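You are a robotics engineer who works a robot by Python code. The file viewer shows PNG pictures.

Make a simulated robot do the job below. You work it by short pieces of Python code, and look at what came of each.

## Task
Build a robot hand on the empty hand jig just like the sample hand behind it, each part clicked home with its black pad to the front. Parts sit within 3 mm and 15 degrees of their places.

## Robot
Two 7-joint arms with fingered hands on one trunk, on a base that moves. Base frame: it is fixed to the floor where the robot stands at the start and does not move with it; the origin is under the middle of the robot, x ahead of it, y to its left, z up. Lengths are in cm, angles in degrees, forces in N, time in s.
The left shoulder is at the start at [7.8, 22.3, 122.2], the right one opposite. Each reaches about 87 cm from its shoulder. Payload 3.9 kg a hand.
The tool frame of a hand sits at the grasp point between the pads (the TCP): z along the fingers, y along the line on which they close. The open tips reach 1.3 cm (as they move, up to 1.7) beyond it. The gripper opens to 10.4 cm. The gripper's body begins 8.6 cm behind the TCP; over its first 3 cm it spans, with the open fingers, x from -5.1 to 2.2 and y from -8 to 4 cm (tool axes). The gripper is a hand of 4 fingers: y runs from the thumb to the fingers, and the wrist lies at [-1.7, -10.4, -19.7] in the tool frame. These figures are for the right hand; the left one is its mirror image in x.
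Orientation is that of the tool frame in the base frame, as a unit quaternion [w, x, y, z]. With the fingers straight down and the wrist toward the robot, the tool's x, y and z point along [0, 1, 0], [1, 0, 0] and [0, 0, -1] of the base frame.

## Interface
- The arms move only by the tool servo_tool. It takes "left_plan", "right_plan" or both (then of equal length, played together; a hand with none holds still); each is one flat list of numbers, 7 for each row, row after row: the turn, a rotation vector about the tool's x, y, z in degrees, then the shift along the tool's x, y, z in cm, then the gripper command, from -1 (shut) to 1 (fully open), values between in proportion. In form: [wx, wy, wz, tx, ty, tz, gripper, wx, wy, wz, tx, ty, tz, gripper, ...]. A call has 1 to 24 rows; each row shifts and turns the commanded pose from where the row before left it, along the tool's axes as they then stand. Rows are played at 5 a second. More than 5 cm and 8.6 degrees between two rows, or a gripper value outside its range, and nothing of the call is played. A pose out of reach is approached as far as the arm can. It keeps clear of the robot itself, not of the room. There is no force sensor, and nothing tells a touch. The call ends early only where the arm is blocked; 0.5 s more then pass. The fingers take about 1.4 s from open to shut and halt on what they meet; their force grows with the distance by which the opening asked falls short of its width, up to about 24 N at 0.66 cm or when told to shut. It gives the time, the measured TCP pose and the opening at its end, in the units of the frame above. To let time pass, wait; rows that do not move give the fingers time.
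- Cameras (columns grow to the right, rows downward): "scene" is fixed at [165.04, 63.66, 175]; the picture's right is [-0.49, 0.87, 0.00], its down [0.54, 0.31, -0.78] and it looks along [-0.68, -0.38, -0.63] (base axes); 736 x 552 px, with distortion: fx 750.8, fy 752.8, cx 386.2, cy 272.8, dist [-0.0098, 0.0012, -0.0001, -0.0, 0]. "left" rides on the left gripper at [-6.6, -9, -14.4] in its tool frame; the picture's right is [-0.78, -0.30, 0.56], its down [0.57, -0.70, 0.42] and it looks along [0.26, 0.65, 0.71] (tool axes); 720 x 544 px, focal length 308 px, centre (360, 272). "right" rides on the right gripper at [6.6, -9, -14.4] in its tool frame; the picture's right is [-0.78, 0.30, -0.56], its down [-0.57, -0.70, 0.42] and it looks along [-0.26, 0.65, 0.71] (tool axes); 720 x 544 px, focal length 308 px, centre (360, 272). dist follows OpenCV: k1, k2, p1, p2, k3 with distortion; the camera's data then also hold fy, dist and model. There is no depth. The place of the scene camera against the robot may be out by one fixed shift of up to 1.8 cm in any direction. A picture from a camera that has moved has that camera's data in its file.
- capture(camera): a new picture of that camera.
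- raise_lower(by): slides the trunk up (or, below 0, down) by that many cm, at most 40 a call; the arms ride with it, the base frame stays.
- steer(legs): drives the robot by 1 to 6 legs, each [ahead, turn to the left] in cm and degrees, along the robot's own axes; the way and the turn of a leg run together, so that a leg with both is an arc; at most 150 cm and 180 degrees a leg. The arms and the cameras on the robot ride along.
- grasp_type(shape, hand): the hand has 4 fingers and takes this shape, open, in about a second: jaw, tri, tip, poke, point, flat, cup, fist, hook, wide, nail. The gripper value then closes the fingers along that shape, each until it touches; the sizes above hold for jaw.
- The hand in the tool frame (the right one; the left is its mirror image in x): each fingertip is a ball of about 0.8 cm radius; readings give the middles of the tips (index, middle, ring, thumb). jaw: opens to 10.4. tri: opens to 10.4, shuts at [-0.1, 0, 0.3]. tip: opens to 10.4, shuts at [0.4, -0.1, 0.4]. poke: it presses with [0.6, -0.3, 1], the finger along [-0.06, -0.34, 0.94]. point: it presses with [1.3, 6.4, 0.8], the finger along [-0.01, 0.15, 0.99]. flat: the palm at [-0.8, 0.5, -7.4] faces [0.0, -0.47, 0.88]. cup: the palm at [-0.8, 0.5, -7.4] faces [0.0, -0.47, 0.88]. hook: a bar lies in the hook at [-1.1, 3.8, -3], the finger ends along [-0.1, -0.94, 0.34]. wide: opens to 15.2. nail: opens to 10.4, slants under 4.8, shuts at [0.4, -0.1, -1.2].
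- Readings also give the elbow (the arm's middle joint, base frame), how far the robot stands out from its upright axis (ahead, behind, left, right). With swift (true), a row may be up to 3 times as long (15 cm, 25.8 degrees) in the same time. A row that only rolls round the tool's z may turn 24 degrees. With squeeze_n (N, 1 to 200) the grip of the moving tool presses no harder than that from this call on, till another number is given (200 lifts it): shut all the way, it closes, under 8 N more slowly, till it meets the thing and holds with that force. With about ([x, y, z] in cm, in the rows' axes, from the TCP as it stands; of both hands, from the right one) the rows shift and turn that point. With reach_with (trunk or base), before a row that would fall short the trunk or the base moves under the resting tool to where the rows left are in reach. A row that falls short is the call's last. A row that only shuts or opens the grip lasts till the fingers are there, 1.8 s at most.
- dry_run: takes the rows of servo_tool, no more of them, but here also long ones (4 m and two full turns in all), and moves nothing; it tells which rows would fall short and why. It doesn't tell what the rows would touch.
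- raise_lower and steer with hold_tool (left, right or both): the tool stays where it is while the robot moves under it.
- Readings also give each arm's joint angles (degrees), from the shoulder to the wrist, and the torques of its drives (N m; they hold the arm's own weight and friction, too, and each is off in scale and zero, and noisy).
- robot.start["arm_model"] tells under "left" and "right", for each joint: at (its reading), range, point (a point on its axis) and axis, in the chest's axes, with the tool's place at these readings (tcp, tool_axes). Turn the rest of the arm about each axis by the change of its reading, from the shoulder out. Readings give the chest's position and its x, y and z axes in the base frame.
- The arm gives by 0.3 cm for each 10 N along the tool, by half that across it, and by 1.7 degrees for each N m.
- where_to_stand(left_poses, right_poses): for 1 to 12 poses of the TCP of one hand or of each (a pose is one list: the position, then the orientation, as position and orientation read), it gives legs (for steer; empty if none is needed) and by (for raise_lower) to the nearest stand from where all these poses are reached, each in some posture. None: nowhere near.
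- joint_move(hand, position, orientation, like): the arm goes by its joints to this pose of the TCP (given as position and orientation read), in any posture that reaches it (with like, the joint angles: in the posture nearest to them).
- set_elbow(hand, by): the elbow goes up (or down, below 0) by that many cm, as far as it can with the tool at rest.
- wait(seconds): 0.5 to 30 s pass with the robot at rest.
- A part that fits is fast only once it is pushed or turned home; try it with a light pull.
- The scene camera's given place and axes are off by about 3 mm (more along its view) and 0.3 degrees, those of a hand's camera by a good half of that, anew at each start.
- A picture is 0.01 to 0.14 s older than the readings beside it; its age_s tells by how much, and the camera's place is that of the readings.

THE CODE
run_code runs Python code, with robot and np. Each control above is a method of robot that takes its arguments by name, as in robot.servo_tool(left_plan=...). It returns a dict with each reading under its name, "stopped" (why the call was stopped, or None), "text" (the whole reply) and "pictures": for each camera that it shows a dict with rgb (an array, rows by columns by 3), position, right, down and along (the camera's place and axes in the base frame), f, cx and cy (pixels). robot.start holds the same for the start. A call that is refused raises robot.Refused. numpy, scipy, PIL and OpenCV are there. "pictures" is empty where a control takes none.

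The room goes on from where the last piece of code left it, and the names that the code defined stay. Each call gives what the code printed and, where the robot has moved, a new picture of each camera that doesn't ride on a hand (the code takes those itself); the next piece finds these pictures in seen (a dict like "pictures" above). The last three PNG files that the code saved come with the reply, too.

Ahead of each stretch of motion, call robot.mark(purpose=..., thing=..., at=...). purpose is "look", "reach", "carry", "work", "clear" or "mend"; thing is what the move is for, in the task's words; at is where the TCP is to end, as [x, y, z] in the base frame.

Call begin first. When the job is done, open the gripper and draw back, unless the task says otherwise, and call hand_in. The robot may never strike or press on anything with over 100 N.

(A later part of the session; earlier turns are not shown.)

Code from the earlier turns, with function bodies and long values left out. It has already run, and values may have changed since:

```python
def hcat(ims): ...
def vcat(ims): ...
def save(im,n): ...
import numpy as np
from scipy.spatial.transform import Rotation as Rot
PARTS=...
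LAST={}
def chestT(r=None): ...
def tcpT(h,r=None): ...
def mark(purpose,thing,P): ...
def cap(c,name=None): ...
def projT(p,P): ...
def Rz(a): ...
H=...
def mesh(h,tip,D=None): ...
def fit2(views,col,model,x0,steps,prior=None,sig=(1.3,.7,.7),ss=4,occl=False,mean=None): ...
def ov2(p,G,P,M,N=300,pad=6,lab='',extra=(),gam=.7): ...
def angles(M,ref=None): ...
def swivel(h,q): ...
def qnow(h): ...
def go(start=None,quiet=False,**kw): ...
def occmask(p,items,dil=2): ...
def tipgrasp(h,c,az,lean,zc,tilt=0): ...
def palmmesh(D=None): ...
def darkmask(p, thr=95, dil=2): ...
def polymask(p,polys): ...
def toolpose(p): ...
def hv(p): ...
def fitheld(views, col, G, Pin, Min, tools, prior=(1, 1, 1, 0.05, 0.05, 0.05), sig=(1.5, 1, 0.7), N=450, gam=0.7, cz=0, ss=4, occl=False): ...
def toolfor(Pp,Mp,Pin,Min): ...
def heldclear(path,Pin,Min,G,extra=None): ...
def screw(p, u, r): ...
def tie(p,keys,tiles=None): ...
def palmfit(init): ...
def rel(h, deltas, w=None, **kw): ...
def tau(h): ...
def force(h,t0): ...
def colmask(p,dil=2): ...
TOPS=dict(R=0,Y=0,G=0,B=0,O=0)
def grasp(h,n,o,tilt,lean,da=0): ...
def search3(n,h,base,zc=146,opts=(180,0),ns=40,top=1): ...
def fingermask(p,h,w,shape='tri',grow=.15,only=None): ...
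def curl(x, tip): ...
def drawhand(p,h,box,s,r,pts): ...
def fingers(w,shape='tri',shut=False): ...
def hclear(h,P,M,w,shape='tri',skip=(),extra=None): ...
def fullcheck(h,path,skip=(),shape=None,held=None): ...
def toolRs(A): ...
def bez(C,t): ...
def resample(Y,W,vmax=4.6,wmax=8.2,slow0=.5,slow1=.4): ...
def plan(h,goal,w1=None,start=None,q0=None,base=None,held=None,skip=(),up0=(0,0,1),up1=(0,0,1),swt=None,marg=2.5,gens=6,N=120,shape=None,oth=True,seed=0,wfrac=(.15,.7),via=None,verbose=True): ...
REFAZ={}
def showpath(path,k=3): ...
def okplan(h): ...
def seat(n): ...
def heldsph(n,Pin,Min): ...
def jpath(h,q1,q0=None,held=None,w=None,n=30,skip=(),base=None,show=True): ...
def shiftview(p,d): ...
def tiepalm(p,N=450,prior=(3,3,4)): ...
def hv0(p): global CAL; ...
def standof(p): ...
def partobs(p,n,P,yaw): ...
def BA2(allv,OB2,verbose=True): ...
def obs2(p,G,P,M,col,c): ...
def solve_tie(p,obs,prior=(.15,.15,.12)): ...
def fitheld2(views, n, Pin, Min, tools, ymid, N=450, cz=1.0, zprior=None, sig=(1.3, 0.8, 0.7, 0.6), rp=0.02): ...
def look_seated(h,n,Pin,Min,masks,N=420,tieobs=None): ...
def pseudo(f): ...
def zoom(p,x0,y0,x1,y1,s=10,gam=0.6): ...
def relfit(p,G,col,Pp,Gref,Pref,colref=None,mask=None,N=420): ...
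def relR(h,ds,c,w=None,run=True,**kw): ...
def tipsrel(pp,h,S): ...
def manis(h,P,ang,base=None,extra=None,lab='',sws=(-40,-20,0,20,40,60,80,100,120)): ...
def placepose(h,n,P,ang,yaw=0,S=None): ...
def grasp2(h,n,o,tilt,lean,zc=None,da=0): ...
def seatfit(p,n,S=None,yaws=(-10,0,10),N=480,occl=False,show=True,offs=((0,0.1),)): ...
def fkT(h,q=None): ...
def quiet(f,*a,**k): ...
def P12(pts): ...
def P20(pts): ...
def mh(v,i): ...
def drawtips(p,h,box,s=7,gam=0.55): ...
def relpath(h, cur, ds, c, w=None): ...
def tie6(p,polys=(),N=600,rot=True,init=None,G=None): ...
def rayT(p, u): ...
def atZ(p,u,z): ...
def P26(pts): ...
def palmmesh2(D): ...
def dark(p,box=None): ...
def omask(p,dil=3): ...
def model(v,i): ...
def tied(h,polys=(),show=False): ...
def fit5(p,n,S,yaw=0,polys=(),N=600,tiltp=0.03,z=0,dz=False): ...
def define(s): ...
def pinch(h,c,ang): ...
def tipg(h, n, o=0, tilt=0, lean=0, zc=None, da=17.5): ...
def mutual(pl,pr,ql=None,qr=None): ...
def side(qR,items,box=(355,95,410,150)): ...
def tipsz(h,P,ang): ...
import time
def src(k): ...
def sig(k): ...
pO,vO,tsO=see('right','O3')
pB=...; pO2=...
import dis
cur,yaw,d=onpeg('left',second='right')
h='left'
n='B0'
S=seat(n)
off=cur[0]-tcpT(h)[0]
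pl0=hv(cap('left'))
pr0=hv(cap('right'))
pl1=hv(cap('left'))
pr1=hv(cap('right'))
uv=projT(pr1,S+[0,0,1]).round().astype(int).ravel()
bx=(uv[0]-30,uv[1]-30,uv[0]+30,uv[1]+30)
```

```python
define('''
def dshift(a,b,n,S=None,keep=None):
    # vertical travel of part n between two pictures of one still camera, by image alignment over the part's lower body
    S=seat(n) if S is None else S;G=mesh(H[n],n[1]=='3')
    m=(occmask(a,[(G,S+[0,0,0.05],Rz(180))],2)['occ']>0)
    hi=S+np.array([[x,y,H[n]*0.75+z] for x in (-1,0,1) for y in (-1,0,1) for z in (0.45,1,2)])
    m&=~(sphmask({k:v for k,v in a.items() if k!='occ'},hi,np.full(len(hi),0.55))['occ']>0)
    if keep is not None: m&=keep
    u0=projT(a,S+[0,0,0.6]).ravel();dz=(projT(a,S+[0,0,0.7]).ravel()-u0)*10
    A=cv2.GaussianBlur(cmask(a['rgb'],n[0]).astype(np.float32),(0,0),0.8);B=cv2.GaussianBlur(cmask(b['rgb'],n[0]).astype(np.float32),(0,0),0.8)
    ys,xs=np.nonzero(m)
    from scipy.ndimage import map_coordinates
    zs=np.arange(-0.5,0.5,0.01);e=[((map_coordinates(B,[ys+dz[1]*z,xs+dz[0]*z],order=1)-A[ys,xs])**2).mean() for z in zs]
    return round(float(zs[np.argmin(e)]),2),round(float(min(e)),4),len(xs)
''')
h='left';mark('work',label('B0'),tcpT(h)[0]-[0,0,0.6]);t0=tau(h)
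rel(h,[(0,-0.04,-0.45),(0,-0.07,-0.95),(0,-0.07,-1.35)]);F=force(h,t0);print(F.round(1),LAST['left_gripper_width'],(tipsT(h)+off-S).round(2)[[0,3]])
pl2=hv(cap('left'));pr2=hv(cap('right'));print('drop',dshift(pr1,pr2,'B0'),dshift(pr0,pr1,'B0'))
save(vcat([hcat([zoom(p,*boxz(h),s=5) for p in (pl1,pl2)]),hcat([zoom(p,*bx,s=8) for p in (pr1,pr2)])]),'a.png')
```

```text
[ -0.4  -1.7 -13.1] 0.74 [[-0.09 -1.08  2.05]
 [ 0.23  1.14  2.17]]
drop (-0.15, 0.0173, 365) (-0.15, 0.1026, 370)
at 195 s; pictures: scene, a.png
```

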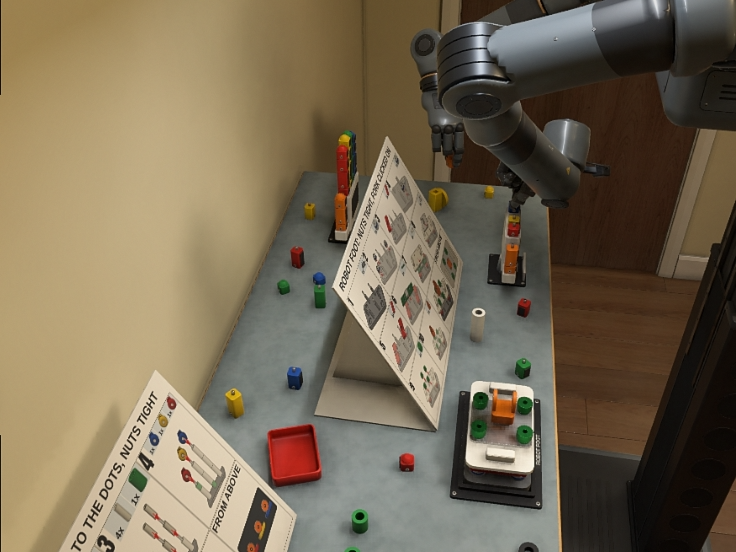

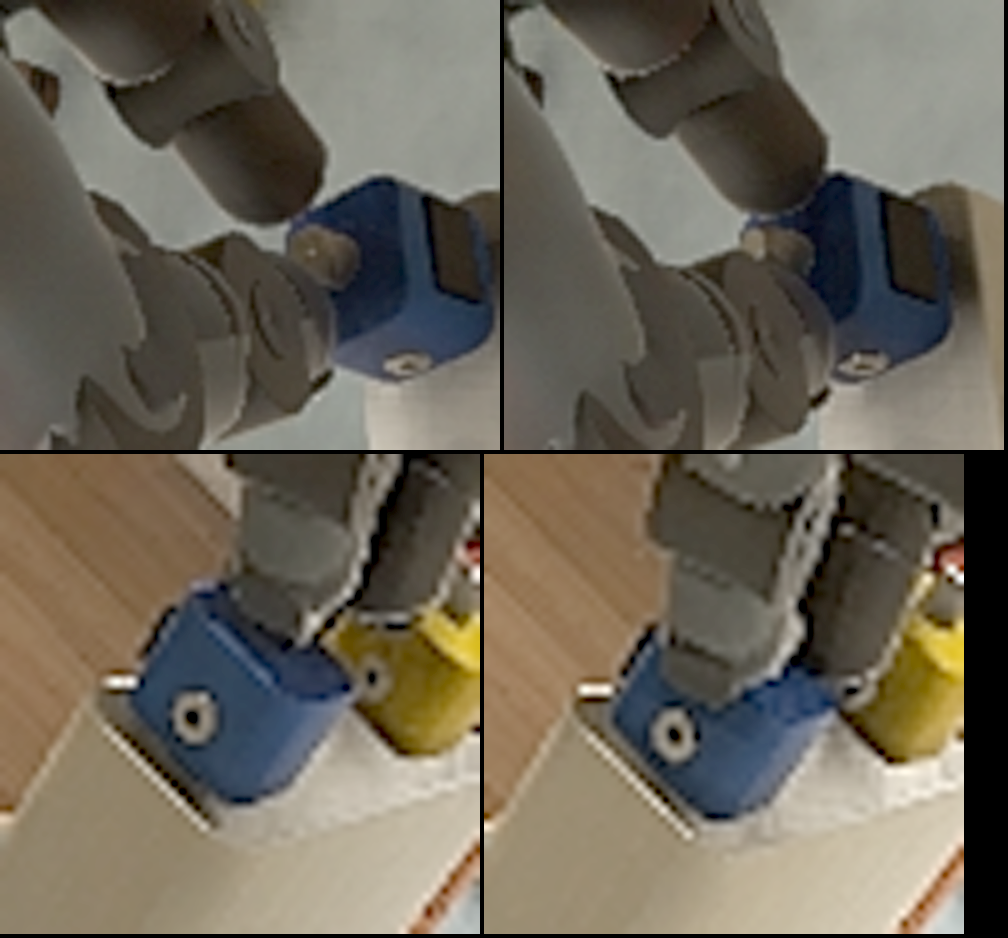

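```python
define('''
def regi(a,b,mask):
    # sub-pixel shift of the masked region from picture a to picture b
    from scipy.ndimage import map_coordinates
    from scipy.optimize import minimize
    A=cv2.GaussianBlur(a['rgb'].astype(np.float32),(0,0),0.8);B=cv2.GaussianBlur(b['rgb'].astype(np.float32),(0,0),0.8)
    ys,xs=np.nonzero(mask);a0=A[ys,xs]
    def f(d):
        b0=np.stack([map_coordinates(B[...,c],[ys+d[1],xs+d[0]],order=1) for c in range(3)],1)
        g=(a0*b0).sum()/(b0*b0).sum();return np.sqrt(((b0*g-a0)**2).sum(1)+100).mean()
    best=min(([dx,dy] for dx in range(-4,5) for dy in range(-4,5)),key=f)
    return minimize(f,best,method='Nelder-Mead',options=dict(xatol=0.01,fatol=1e-4,initial_simplex=np.array(best)+np.array([[0,0],[.5,0],[0,.5]]))).x
def bare(p): return {k:v for k,v in p.items() if k!='occ'}
def reldrop(a,b,n,S=None):
    # travel of part n along z against the palm, between two pictures of a resting camera
    S=(BUILT[n][0] if n in BUILT else seat(n)) if S is None else S;a=bare(a)
    m=occmask(a,[(mesh(H[n],n[1]=='3'),S+[0,0,0.05],Rz(180))],1)['occ']>0
    hi=S+np.array([[x,y,H[n]*0.8+z] for x in (-1,0,1) for y in (-1,0,1) for z in (0.3,1,2)])
    m&=~(sphmask(a,hi,np.full(len(hi),0.6))['occ']>0)
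    lo=S+np.array([[x,y,z] for x in (-1,0,1) for y in (-1,0,1) for z in (-0.45,-1.2)])
    m&=~(sphmask(a,lo,np.full(len(lo),0.3))['occ']>0)|(cmask(a['rgb'],n[0])>0.5)
    pm=occmask(a,[(PM,np.r_[PALM,ZJ],Rz(180))],4)['occ']>0
    up_=np.array([[PALM[0]+x,PALM[1]+y,97.6+z] for x in (-1,1) for y in np.arange(-6,9,1.) for z in (0,1.5,3)]);pm&=~(sphmask(a,up_,np.full(len(up_),1.3))['occ']>0)
    d1=regi(a,b,m);d0=regi(a,b,pm);u0=projT(a,S+[0,0,0.6]).ravel();dz=(projT(a,S+[0,0,0.7]).ravel()-u0)*10
    d=d1-d0;return round(float(d@dz/(dz@dz)),2),round(float(d@[dz[1],-dz[0]]/(dz@dz)),2),int(m.sum())
''')
rel(h,[(0,0,-0.25)]);F=force(h,t0);print(F.round(1),LAST['left_gripper_width']);pr3=hv(cap('right'))
mark('clear',label('B0'),tcpT(h)[0]+[0,0,3])
rel(h,[(0,0,0.7,0.6),(0,0,1.3,1.2),(0,0,2.6,2.0)]);pr4=hv(cap('right'))
print('loose->pressed',reldrop(pr1,pr2,'B0'),reldrop(pr1,pr3,'B0'),'loose->after',reldrop(pr1,pr4,'B0'))
save(hcat([zoom(p,*bx,s=8) for p in (pr1,pr3,pr4)]),'b.png')
v,vw=freefit('B0',['left','right'],hand='left')
```

```text
[ -1.   -0.5 -16.8] 0.67
loose->pressed (-0.1, -0.05, 159) (-0.08, -0.05, 159) loose->after (-0.09, -0.07, 159)
free B0 pos [ 0.02 -0.03 -0.07] tilt [0.2 0.4] yaw 1.0 [(83, 1.0, -0.07), (85, 0.8, -0.07), (85, 1.8, -0.07)]
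at 197 s; pictures: scene, b.png, a.png
```

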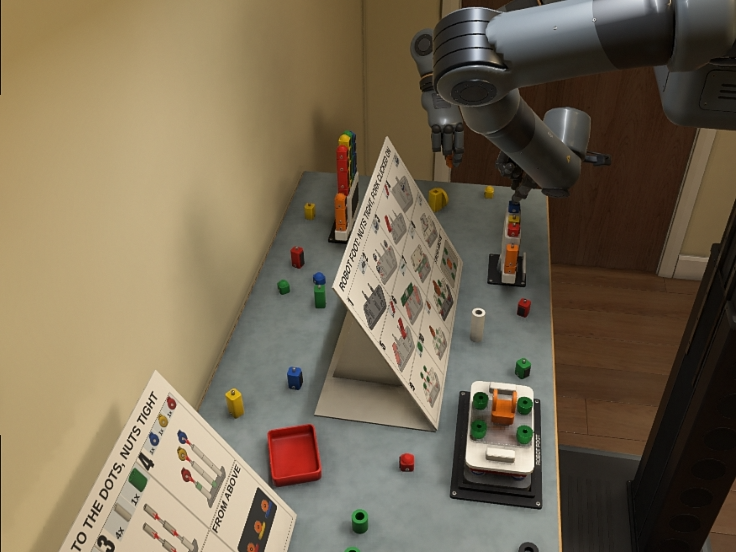

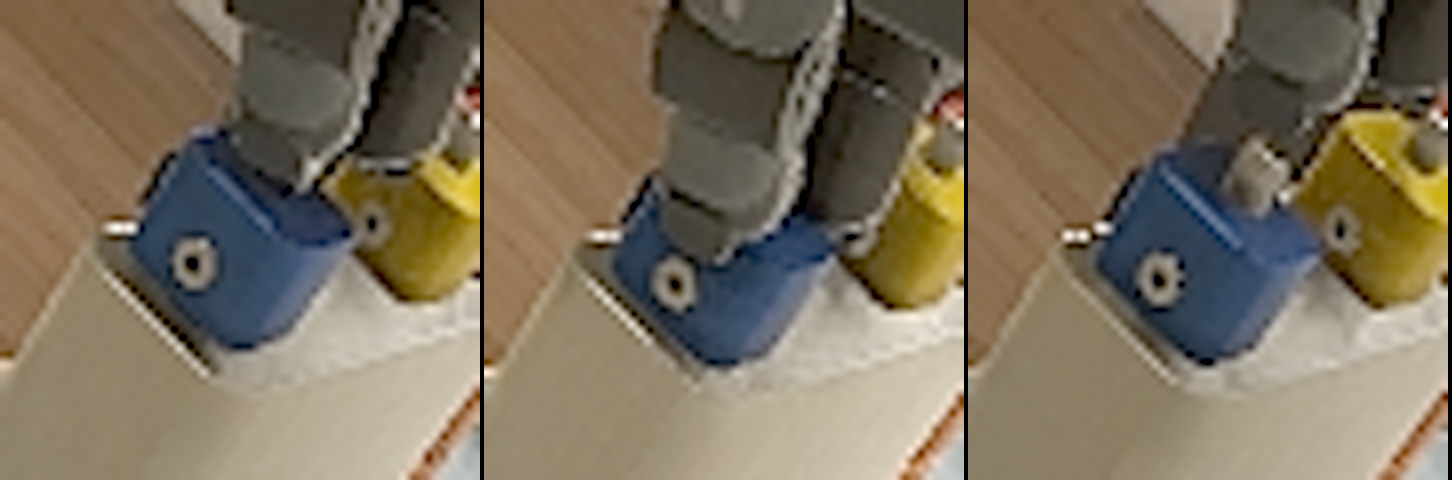

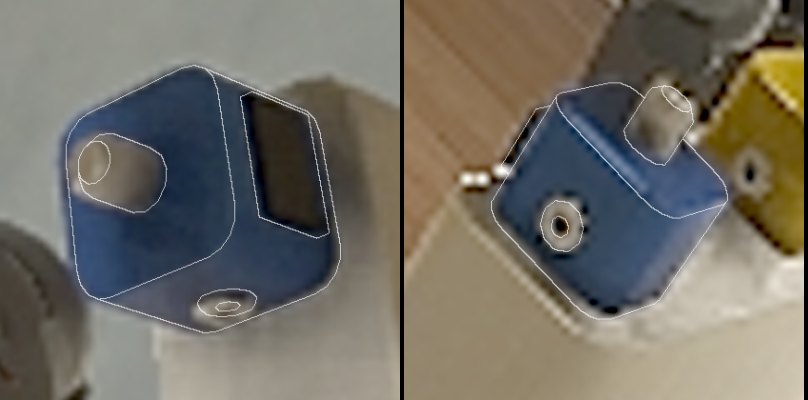

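```python
BUILT['B0']=(seat('B0'),1.0);TOPS['B']+=H['B0'];HELD.pop('left')
for n in ('Y0','R0','B0'):
    v,vw=freefit(n,['left','right'],hand='left',skip='RYB',name=None,z=0)
q=tieall('left',N=900,skip='RYB');save(q['tile'],'a.png')
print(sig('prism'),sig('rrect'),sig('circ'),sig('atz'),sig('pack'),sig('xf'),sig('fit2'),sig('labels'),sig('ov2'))
dis.dis(mesh) if 0 else None
G=mesh(2.05,True);print([(i[0],i[1],i[3]-i[2]) for i in G['I']][::4]);V=G['V'];print(np.unique(V[:,2].round(3)))
for z in np.unique(V[:,2].round(3))[-5:]: m=np.abs(V[:,2]-z)<1e-3;print(z,np.abs(V[m,:2]).max(0).round(2))
```

```text
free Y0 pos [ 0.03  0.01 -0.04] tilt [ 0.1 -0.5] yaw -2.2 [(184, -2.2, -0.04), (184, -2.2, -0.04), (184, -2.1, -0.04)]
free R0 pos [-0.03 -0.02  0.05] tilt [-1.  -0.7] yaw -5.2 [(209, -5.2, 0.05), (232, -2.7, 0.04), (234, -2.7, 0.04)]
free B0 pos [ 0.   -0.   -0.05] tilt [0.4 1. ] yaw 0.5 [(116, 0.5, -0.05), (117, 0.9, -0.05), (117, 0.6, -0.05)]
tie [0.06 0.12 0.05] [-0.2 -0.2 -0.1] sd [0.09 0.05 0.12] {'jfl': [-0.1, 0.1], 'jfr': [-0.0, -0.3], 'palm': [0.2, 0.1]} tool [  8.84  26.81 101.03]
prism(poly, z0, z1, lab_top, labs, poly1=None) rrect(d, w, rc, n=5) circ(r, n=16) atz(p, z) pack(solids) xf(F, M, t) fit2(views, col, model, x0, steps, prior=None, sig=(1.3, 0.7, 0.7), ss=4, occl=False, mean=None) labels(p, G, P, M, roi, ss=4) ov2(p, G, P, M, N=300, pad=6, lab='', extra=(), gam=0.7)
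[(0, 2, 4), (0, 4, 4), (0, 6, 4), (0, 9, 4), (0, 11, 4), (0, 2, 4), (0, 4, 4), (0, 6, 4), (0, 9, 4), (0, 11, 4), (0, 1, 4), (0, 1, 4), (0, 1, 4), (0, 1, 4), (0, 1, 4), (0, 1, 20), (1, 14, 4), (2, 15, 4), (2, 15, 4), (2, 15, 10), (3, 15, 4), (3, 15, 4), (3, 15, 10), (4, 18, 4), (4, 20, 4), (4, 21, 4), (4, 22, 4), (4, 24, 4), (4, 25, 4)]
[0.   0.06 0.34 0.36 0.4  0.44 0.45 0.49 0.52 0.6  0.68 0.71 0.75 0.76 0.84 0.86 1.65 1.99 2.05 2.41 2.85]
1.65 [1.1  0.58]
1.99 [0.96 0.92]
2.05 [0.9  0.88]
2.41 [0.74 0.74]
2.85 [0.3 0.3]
at 197 s; pictures: a.png
```

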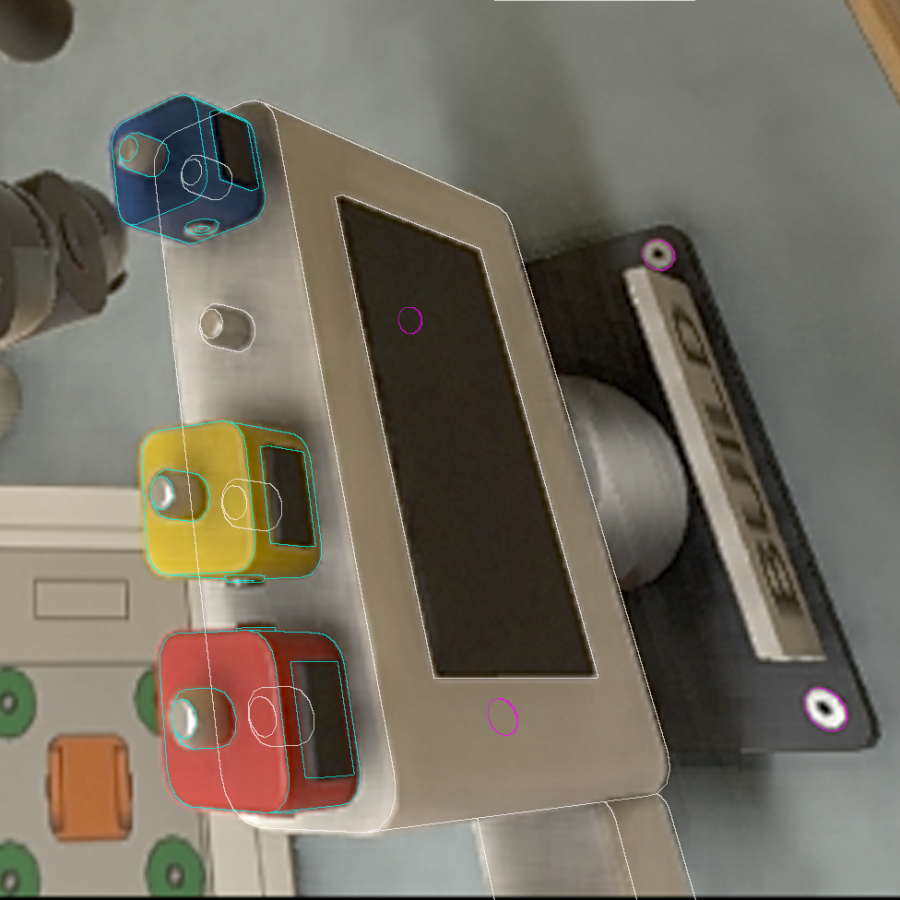

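```python
if 'mesh0' not in globals(): mesh0=mesh
define('''
TIP=dict(r0=0.8,z1=0.4,r1=0.78,z2=0.9,r2=0.42,pt=0.2,pb=0.4,rv=0.6)
def retip(h,T):
    G=mesh0(h,True);V=G['V'].copy();sol=np.zeros(len(V),int)
    for s,l,a,b,*_ in G['I']: sol[a:b]=s
    z=V[:,2].copy();d=sol==4;rad=np.hypot(V[:,0],V[:,1])
    for zz,rr,zn in ((h,T['r0'],h),(h+0.36,T['r1'],h+T['z1']),(h+0.8,T['r2'],h+T['z2'])):
        m=d&(np.abs(z-zz)<0.02);V[m,:2]*=(rr/rad[m])[:,None];V[m,2]=zn
    m=sol==1;top=z[m].max();V[m&(np.abs(z-top)<0.01),2]=h-T['pt'];V[m&(z<top-0.01),2]=T['pb']
    V[(sol==2)|(sol==3),2]+=T['rv']-0.6
    I=[];N=[];C=[]
    for (s,l,a,b,n0,c0),nn in zip(G['I'],G['N']):
        F=V[a:b];c=F.mean(0);n=np.cross(F-c,np.roll(F,-1,0)-c).sum(0);n/=np.linalg.norm(n)+1e-12
        if n@nn<0: n=-n
        I.append((s,l,a,b,n*np.linalg.norm(n0),c));N.append(n*np.linalg.norm(nn));C.append(c)
    return dict(G,V=V,I=I,N=np.array(N),C=np.array(C))
''')
G=mesh0(2.05,True);print([np.linalg.norm(x) for x in G['N'][:3]],G['I'][0],G['N'][0],G['C'][0],G['V'][:4].mean(0),G['nr'])
V=G['V'];sol=np.zeros(len(V),int)
for s,l,a,b,*_ in G['I']: sol[a:b]=s
print([(s,np.unique(V[sol==s,2].round(2)).tolist()[:6]) for s in range(5)])
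# sample thumb: pose from the two lower parts, then the tip
hO1=H['O1'];print(hO1)
S0=np.array([40.9,29.14,90.65])
def ms(v,i): return (catmesh([(mesh0(1.6,False),np.zeros(3),Rz(180)),(mesh0(hO1,False),np.array([0,0,1.6]),Rz(180)),(retip(v[6],dict(TIP,r0=v[7],z1=v[8],r1=v[9],z2=v[10],r2=v[11],pt=v[12],pb=v[13],rv=v[14])),np.array([0,0,1.6+hO1]),Rz(180))]),S0+v[:3],Rot.from_rotvec(v[3:6],degrees=True).as_matrix())
v0=np.r_[np.zeros(6),2.05,0.8,0.4,0.78,0.9,0.42,0.2,0.4,0.6]
save(ov2(bare(pB),*ms(v0,0),N=900,pad=25,gam=0.7),'a.png')
```

```text
[np.float64(0.02164231641025178), np.float64(0.0216423164102518), np.float64(0.021642316410251803)] (0, 2, 0, 4, array([ 0.02,  0.  , -0.02]), array([0.92, 0.62, 0.03])) [ 0.02  0.   -0.02] [0.92 0.62 0.03] [0.92 0.62 0.03] [None, array([1., 0., 0.]), array([0., 1., 0.]), array([ 0., -1.,  0.]), None]
[(0, [0.0, 0.06, 1.99, 2.05]), (1, [0.4, 1.65]), (2, [0.34, 0.36, 0.44, 0.45, 0.49, 0.52]), (3, [0.34, 0.36, 0.44, 0.45, 0.49, 0.52]), (4, [2.05, 2.41, 2.85])]
3.6
at 197 s; pictures: a.png
```

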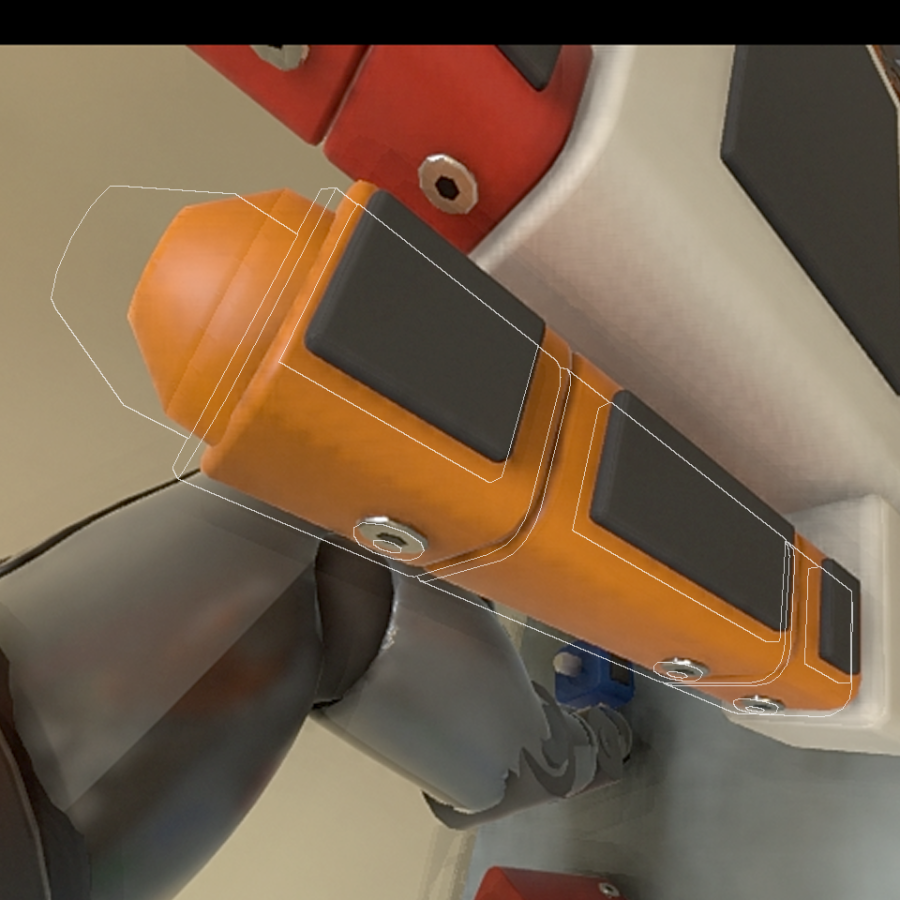

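```python
t=time.time()
v1=v0.copy();v1[:3]=[0,-0.1,-0.05];v1[6]=1.95;v1[10]=0.75;v1[8]=0.33
pp=dict(bare(pB));pp['occ']=np.zeros(pB['rgb'].shape[:2])
pri=(1,1,1,0.5,0.5,0.3)+(0.5,)*9
v,c=fit2([pp],'O',ms,v1,[0.03]*3+[0.5]*3+[0.03]*9,prior=pri,sig=(4,2.5,1.3,0.8),ss=2)
print(v.round(2),c,time.time()-t)
save(ov2(bare(pB),*ms(v,0),N=900,pad=25,gam=0.7),'a.png')
```

```text
[-0.13 -0.08  0.04 -0.8  -1.09 -0.22  1.81  0.89  0.31  0.85  0.75  0.39  0.03  0.46  0.62] 2245.8271484375 18.77114176750183
at 197 s; pictures: a.png
```

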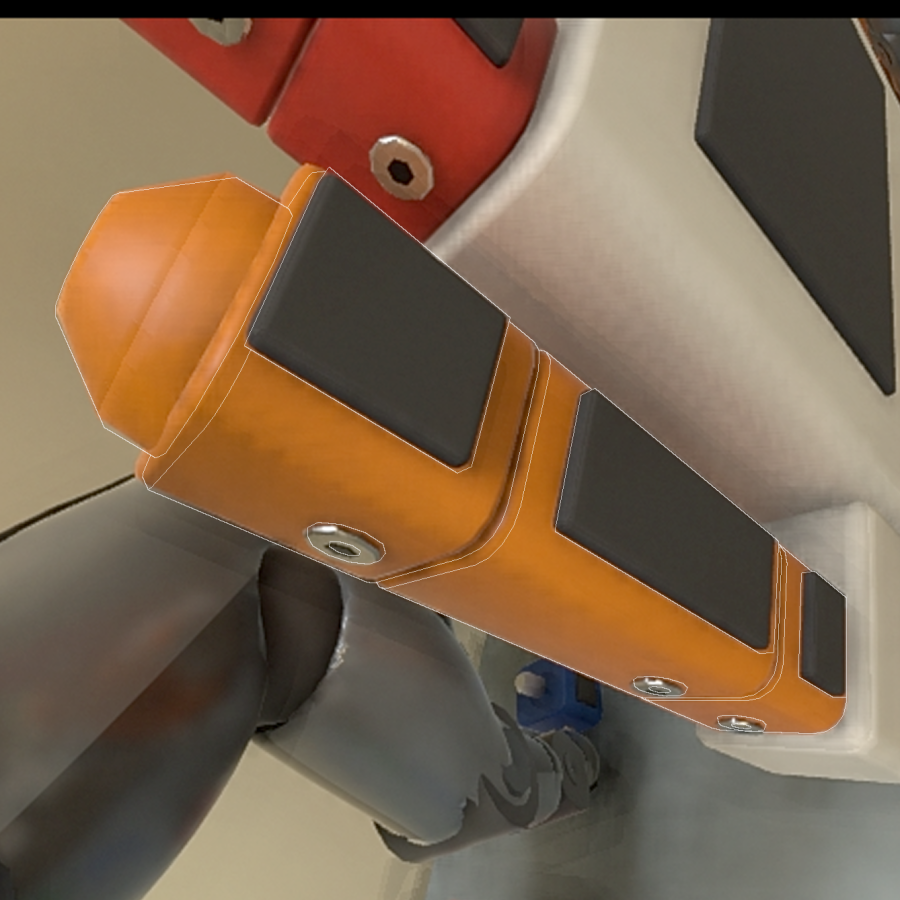

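```python
TIP.update(r0=0.87,z1=0.28,r1=0.85,z2=0.72,r2=0.39,pt=0.08,pb=0.4,rv=0.58)
vs=[thumbopen('right',bare(pO)),thumbopen('right',bare(pO2))]
def mo(v,i): return (retip(v[6],dict(TIP,z1=v[7],z2=v[8],r2=v[9],r1=v[10],r0=v[10]+0.02)),np.r_[v[3*i:3*i+2],85],Rz(v[3*i+2]))
x0=np.r_[40.91,9.37,-55,40.8,9.77,-55,1.85,0.28,0.72,0.39,0.85]
v,c=fit2(vs,'O',mo,x0,[0.03,0.03,1]*2+[0.03]*5,prior=(0.5,0.5,0.01)*2+(0.5,3,3,3,3),sig=(2,1.3,0.8),ss=4)
print(v.round(2),c)
save(hcat([ov2(p,*mo(v,i),N=500,pad=6,gam=0.7) for i,p in enumerate(vs)]),'a.png')
```

```text
[ 40.93   9.41 -56.62  40.82   9.84 -58.14   1.79   0.14   0.23   0.21   1.05] 96.29007720947266
at 197 s; pictures: a.png
```

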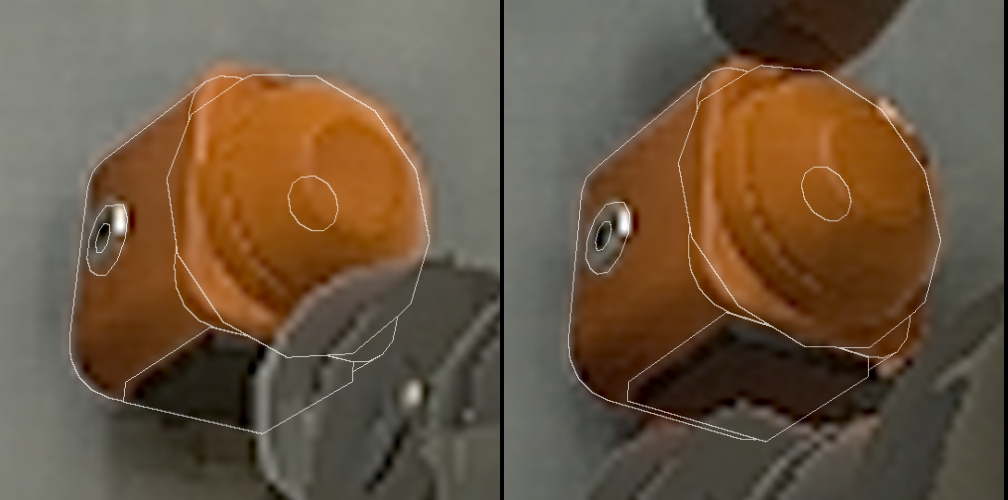

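```python
def mo(v,i): return (retip(v[6],TIP),np.r_[v[3*i:3*i+2],85],Rz(v[3*i+2]))
ts=[]
for h0 in (1.8,2.05):
    x0=np.r_[40.91,9.37,-55,40.8,9.77,-55,h0]
    v,c=fit2(vs,'O',mo,x0,[0.03,0.03,1]*2+[0.03],prior=(0.5,0.5,0.01)*2+(0.5,),sig=(2,1.3,0.8),ss=4)
    print(v.round(2),c);ts.append(hcat([ov2(p,*mo(v,i),N=450,pad=6,gam=0.7) for i,p in enumerate(vs)]))
save(vcat(ts),'a.png')
```

```text
[ 40.92   9.44 -54.54  40.8    9.83 -54.99   1.89] 100.24722290039062
[ 40.92   9.43 -54.56  40.81   9.83 -56.58   1.9 ] 99.99340057373047
at 197 s; pictures: a.png
```

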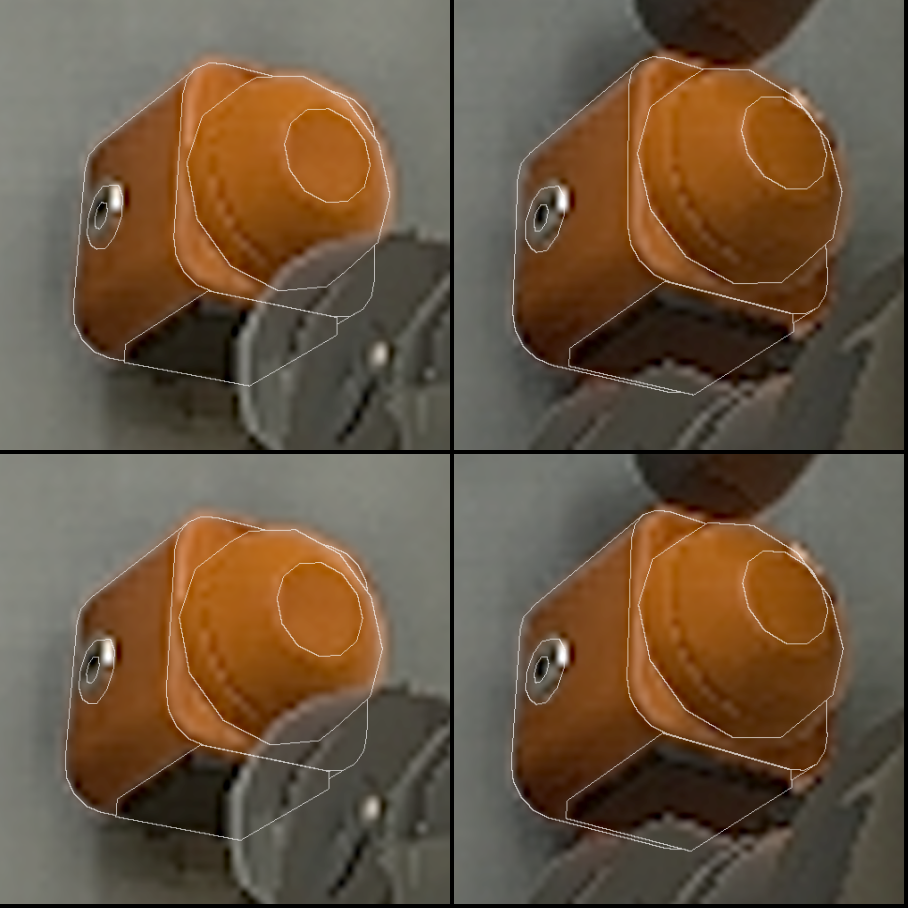

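```python
TIP.update(z1=0.3,z2=0.73)
define('''
_MT={}
def mesh(h,tip=False):
    if not tip: return mesh0(h,False)
    k=round(float(h),3)
    if k not in _MT: _MT[k]=retip(h,TIP)
    return _MT[k]
''')
H.update(O3=1.9,R3=1.55,Y3=1.75,G3=1.6,B3=1.35)
PARTS.update(R1=(48.59,34.49,160.7,88),Y2=(49.93,18.04,262,87.2),G3=(49.41,42.47,-50,86.2),B3=(43.3,39.13,-46.5,86.2),B2=(28.25,18.0,-41.8,86.6),G0=(32.22,4.49,-86,86.2))
FB=baseAt(22.2);FAR={}
for n,h in (('Y1','left'),('B1','left'),('G1','left'),('R1','left'),('G1','right'),('R1','right')):
    FAR[n,h]=tsearch(n,h,FB,opts=(0,180),top=3)
```

```text
Y1 l o0+ t-12 l8 az-17 sw56 arm 3.6wa hand 3.5wa cf53 [-13.  35. -15.  73. -80.  12. 103.]
Y1 l o0- t-12 l0 az-17 sw118 arm 2.9wa hand 2.9wa cf17 [  21.   67.  -69.   74. -127.   -9. -155.]
Y1 l o180- t18 l-15 az162 sw130 arm 1.3wa hand 1.3wa cf28 [  65.   50. -119.   87.   81.  -50. -138.]
B1 l o0+ t6 l0 az197 sw131 arm 2.5wa hand 1.8st cf21 [  62.   45. -126.   64.  -41.   53.   20.]
B1 l o0- t6 l0 az197 sw149 arm 2.5wa hand 1.8st cf20 [  71.   41. -127.   80.  135.  -46. -142.]
B1 l o180+ t18 l15 az377 sw131 arm 0.9ca hand 1.1ca cf26 [  67.   42. -121.   88. -137.   59.  -72.]
G1 l o180+ t0 l-8 az119 sw96 arm 3.9sa hand 2.5lo cf29 [  59.    9. -102.   52. -107.   86.    9.]
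G1 l o0+ t6 l-15 az-60 sw115 arm 3.6ca hand 2.4lo cf25 [  62.   38. -122.   78.  -28.    7.  116.]
G1 l o0- t-12 l-15 az-60 sw142 arm 3.4ca hand 2.9lo cf20 [  67.   34. -127.   72. -132.  -22. -127.]
R1 l o180+ t0 l-15 az360 sw104 arm 2.7wa hand 2.6wa cf7 [  61.   21. -103.   73. -157.   41.  -66.]
R1 l o180- t12 l-15 az360 sw108 arm 1.2wa hand 1.2wa cf25 [  66.   19. -122.   77.   31.  -34.  124.]
G1 r o180- t0 l15 az81 sw79 arm 3.8ca hand 2.6lo cf46 [ 46.  23. -86.  76.  84. -37. -28.]
G1 r o0+ t12 l0 az-98 sw73 arm 4.3st hand 2.2lo cf21 [  50.   -2.  -80.   43. -130.   88.  -22.]
G1 r o180+ t12 l8 az82 sw125 arm 3.5ca hand 2.9lo cf10 [  76.   11. -137.   66.  -17.   10.  110.]
R1 r o180+ t0 l0 az322 sw109 arm 2.6sa hand 2.6sa cf23 [  65.   17. -109.   70. -141.   70.  -48.]
R1 r o180- t12 l0 az322 sw116 arm 1.2ca hand 2.0wa cf21 [  71.   18. -126.   84.   50.  -58.  145.]
R1 r o0- t18 l-15 az141 sw114 arm 2.1sa hand 2.1sa cf42 [  62.   33. -105.   79.  113.  -29. -111.]
at 197 s; pictures: none, as the robot has not moved
```

```python
p=hv(cap('right'));n,Pin,Min=HELD['right']
a,b,t=fitH('right',n,[polymask(p,hm('right'))],Pin,Min,p['tool'],pri=(2,2,8,0.1,0.1,0.01),show=True);inhand('right',n,a,b,Pin,Min);HELD['right']=(n,a,b);save(hcat(t),'a.png')
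Pq,Mq=toolfor(seat('O3')+[0,0,1.5],Rz(180),a,b);Aq=angles(Mq,0);print(Pq,Aq)
manis('right',Pq,Aq)
W=(np.array([13,60,102.]),np.array([-71,-7,5.]))
pl=plan('left',W,w1=3.2,swt=80,oth=False);showpath(pl,2)
pth=carryplan('right',azref=0,swt=70,oth=False,gens=8)
print(okplan('right'))
```

```text
held O3 d [-0.01  0.03 -0.02] [3.4 0.4 6.6] costs [(34, 7), (34, 6), (35, 6)] | bottom rel seat [ 12.77 -27.23  -0.61] rot [  4.1  -3.1 123.4]
 in hand: shift [-0.   -0.06 -0.02] turn [-1.6 -3.3 -6.5] tips in part [[-1.16, -0.22, 1.32], [1.89, -0.3, 1.32]]
[ 7.99 37.45 98.95] [-17.11  -1.89   1.5 ]
- r [-17.11  -1.89   1.5 ]  -40:-2.1se/23 -20:4.2se/30 0:9.2se/28 20:9.2se/23 40:9.2se/17 60:9.3se/15 80:8.5se/17 100:7.7se/1
       -40 [-43.   3. -52. 112. -61. -58.  66.]
       -20 [-28.  16. -60. 114. -52. -72.  77.]
       0 [-13.  26. -70. 116. -42. -82.  88.]
       20 [  5.  34. -84. 118. -31. -92. 103.]
       40 [  24.   37. -100.  121.  -17.  -98.  119.]
       60 [  46.   34. -116.  123.   -2. -100.  138.]
       80 [  64.   27. -128.  125.   12.  -97.  155.]
       100 [  80.   16. -137.  127.   24.  -91.  171.]
+ r [-17.11  -1.89   1.5 ]  -40:1.3se/15 -20:6.5se/15 0:6.9se/15 20:7.7se/6 80:9.0se/3 100:9.2se/16 120:8.9se/22
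       -40 [ -45.    3.  -39.  129.  137.   58. -138.]
       -20 [ -33.   14.  -44.  129.  141.   69. -126.]
       0 [ -17.   26.  -52.  129.  148.   81. -113.]
       20 [  3.  34. -64. 128. 158.  92. -97.]
       80 [  62.   27. -107.  120. -161.   97.  -45.]
       100 [  78.   17. -117.  117. -148.   91.  -29.]
       120 [  91.    5. -125.  114. -137.   82.  -16.]
plan left 10 rows cost 21.8 {'err': 0.02, 'arm': 4.1, 'hand': 1.06, 'handmin': 1.59, 'comfort': 17.0, 'sw': 104.0, 'len': 35.0} [  3.  85. -58. 117. -53.  13.  85.]
(11,31,102|-74,-7,9) > (13,39,101|-76,-9,6) > (14,47,101|-75,-10,6) > (14,56,102|-73,-9,5) > (13,60,102|-71,-7,5)
plan right 17 rows cost 35.5 {'err': 0.05, 'arm': 5.0, 'hand': 0.0, 'handmin': 0.6, 'comfort': 12.0, 'sw': 34.0, 'len': 36.0} [ 19.  36. -96. 120. -21. -97. 115.]
   from [107.  -6.   2.] to [-17.  -2.   1.]
(21,10,98|102,-6,2) > (20,10,100|88,-8,4) > (19,10,100|72,-10,5) > (18,12,101|56,-11,6) > (18,16,102|40,-11,6) > (16,22,103|24,-9,5) > (13,29,103|8,-6,4) > (9,36,101|-8,-3,2) > (8,37,99|-17,-2,1)
True
at 197 s; pictures: a.png
```

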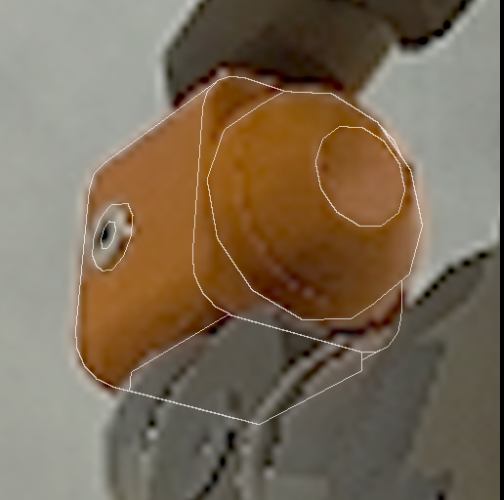

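```python
base=chestT()
qs=simcheck('right',qnow('right'),[(P,M,2) for P,M,w in pth],base,(*tcpT('right'),2),skip=('O3',),held=HELD['right'])
for q in qs[::2]: print(q.round(0),round(float(swivel('right',q))))
ql=simcheck('left',qnow('left'),pl,base,(*tcpT('left'),2))
for q in ql[::2]: print(q.round(0),round(float(swivel('left',q))))
d=mutual(pl,pth);print(d.round(0));dry2(left=pl,right=pth)
```

```text
right 17 rows err 0.02 comfort 12.0 end [ 18.  36. -94. 120. -22. -96. 113.] sw 32.0 arm {'built': 5.0} hand {'built': 1.45} held {'built': 1.1}
[ 21.  59. -46.  65. -65.  76.  62.] 84
[ 11.  64. -41.  75. -60.  66.  72.] 86
[  0.  68. -35.  84. -54.  54.  81.] 89
[ -9.  70. -31.  94. -52.  38.  91.] 90
[-13.  74. -35. 106. -58.  16. 109.] 93
[ 26.  85. -88. 123. -41. -26. 114.] 106
[ 27.  68. -95. 132. -25. -61. 105.] 75
[ 21.  45. -95. 127. -22. -89. 108.] 41
[ 18.  36. -94. 120. -22. -96. 113.] 32
 left 10 rows err 0.01 comfort 17.0 end [  3.  85. -58. 117. -53.  13.  85.] sw 104.0 arm {'built': 4.4} hand {'built': 1.46} held 
[  81.   21. -129.  114.  -14.  -48.  100.] 104
[  79.   38. -130.  115.  -30.  -32.  105.] 110
[  68.   57. -123.  113.  -55.  -16.  113.] 110
[ 29.  76. -82. 114. -71.   6. 109.] 98
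[  6.  84. -61. 117. -56.  12.  88.] 103
arms apart: min 13.0 at row 16 end 13.0
[14. 16. 20. 23. 27. 30. 33. 35. 35. 35. 32. 28. 24. 19. 16. 14. 13.]
dry: every row is in reach |  |
at 197 s; pictures: scene
```

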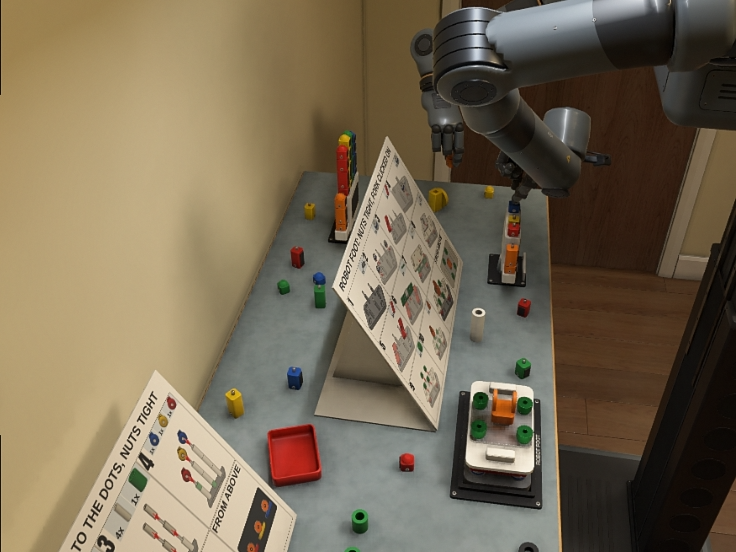

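```python
mark('carry',label('O3'),pth[-1][0]);REFAZ['right']=-17
r=go(left=pl,right=pth)
cur=measure('right',second='left')
```

```text
left P[ 13.05  60.   102.07] ang[-71.2  -6.8   5.2] w2.96 sw105 q[  4.  85. -60. 117. -53.  12.  85.] zc146.1 {} err[ 0.05 -0.    0.07] [ 0.2 -0.1 -0.2]
right P[ 8.39 37.55 98.67] ang[-17.5  -2.    1.7] w1.49 sw28 q[ 14.  35. -91. 118. -25. -94. 110.] zc146.1 {'built': 4.9} err[ 0.4   0.1  -0.28] [ 0.1 -0.2 -0.4]
tie [-0.08  0.09 -0.1 ] [-0.1 -0.1 -0. ] sd [0.07 0.09 0.12] {'jfl': [0.1, -0.1], 'O1': [-0.6, 0.1], 'B0': [0.1, 0.2]} tool [ 8.3  37.58 98.5 ]
tie [ 0.04 -0.04 -0.21] [-0.2  0.1  0.1] sd [0.14 0.22 0.22] {'jfl': [-0.2, -0.6], 'O1': [0.2, 0.7]} tool [ 13.17  59.92 101.82]
held O3 d [ 0.05 -0.05 -0.14] [-1.4  0.1 -1.7] costs [(104, -2), (106, -4), (116, 3)] | bottom rel seat [0.32 0.19 1.2 ] rot [-0.3 -1.6  1.3]
 in hand: shift [ 0.05 -0.02 -0.14] turn [0.4 1.4 1.6] tips in part [[-1.2, -0.12, 1.15], [1.85, -0.29, 1.23]]
at 201 s; pictures: scene, a.png
```

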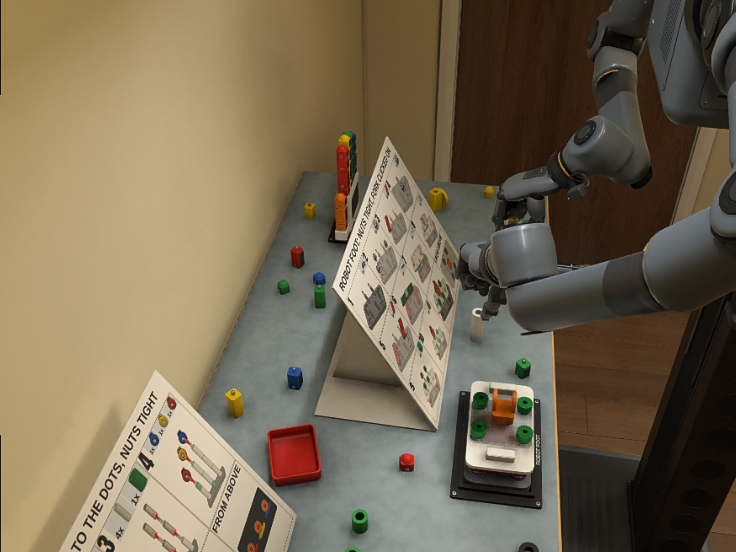

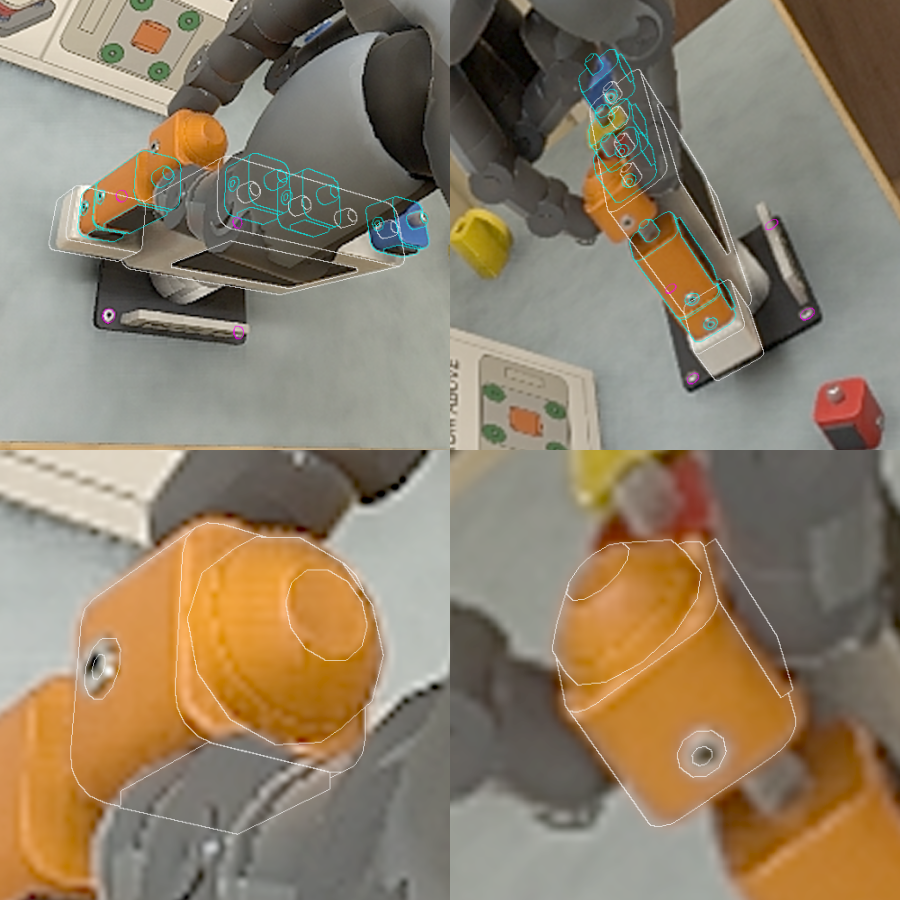

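```python
define('''
def over(h,cur,z=0.85,yaw=0):
    n,Pin,Min=HELD[h];Pt,Mt=toolfor(seat(n),Rz(180+yaw),Pin,Min);P,M=cur;b0=P+M@Pin;S=seat(n)
    dR=Rot.from_matrix(Mt@M.T).as_rotvec(degrees=True);k=int(max(2,np.ceil(np.linalg.norm(dR)/5),np.ceil(np.linalg.norm(b0-S-[0,0,z])/0.8)));path=[]
    for i in range(1,k+1):
        f=i/k;g=1-(1-f)**2;Mi=Rot.from_rotvec(dR*g,degrees=True).as_matrix()@M
        b=np.r_[b0[:2]+(S[:2]-b0[:2])*g,b0[2]+(S[2]+z-b0[2])*f];path.append((b-Mi@Pin,Mi,0))
    mark('carry',label(n),Pt);go(start={h:cur},quiet=True,**{h:path})
''')
over('right',cur)
cur=measure('right',second='left')
```

```text
tie [ 0.05  0.09 -0.12] [-0.  -0.1  0.1] sd [0.09 0.11 0.21] {'jfl': [0.1, -0.1], 'O1': [-0.3, 0.2]} tool [ 8.06 37.44 98.38]
tie [ 0.05  0.   -0.16] [-0.2  0.1  0.1] sd [0.14 0.21 0.2 ] {'jfl': [-0.1, -0.5], 'O1': [0.1, 0.6]} tool [ 13.17  59.98 101.86]
held O3 d [ 0.01 -0.01  0.  ] [ 1.2 -0.5  2.2] costs [(89, 2), (95, -3), (110, 9)] | bottom rel seat [0.01 0.07 1.07] rot [-0.   1.2 -1.6]
 in hand: shift [ 0.   -0.03 -0.  ] turn [ 0.  -1.3 -2.1] tips in part [[-1.2, -0.15, 1.18], [1.86, -0.21, 1.19]]
at 202 s; pictures: scene, a.png
```

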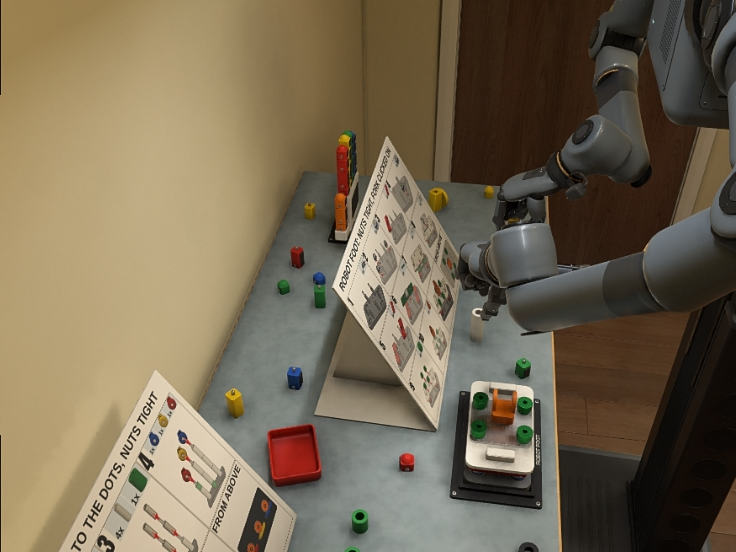

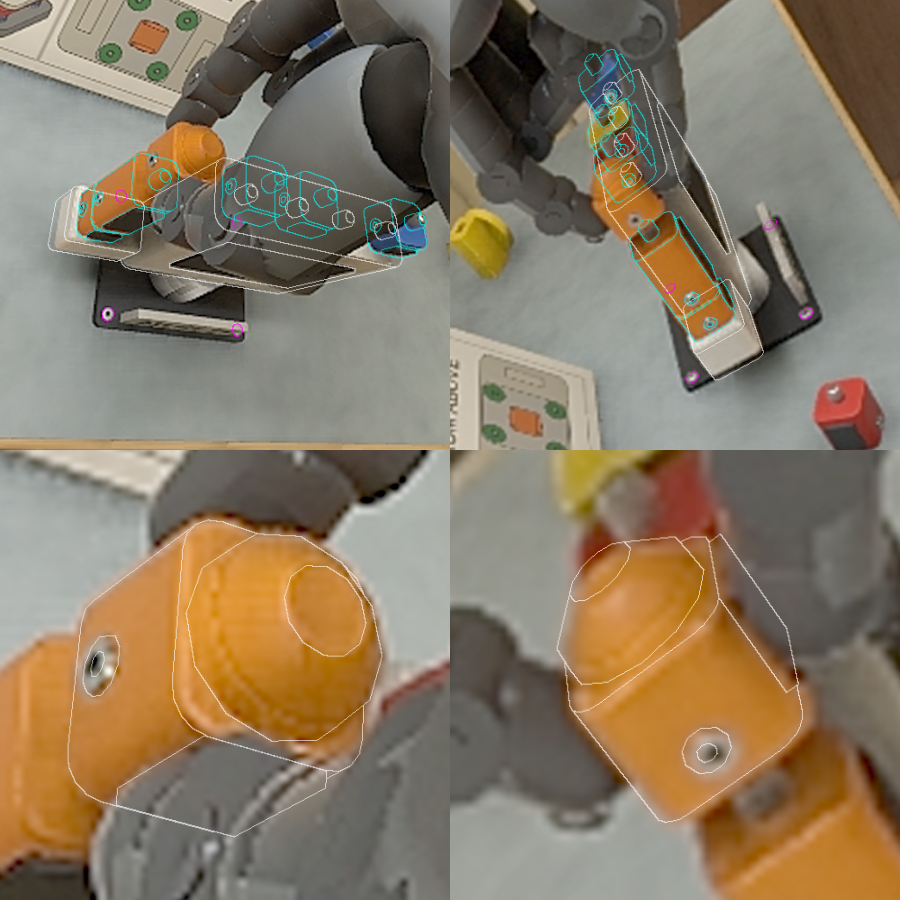

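```python
F=put('right',cur,0,zend=0.2)
cur,yaw,d=onpeg('right',second='left')
```

```text
put 6 rows {'built': 0.35} force [-1.8 -0.8 -5.3] [0.82, 1.31, 0.34] [0.0, -1.63, 0.22]
on peg O3 pos [-0.1  -0.05  0.59] tilt [ 0.7 -1.7] yaw 2.8 [(168, np.float64(2.8)), (180, np.float64(0.0)), (198, np.float64(-3.6)), (221, np.float64(-11.4)), (229, np.float64(-14.8))] tips [0.82, 1.31, 0.34] [0.0, -1.63, 0.22]
at 203 s; pictures: scene, a.png
```

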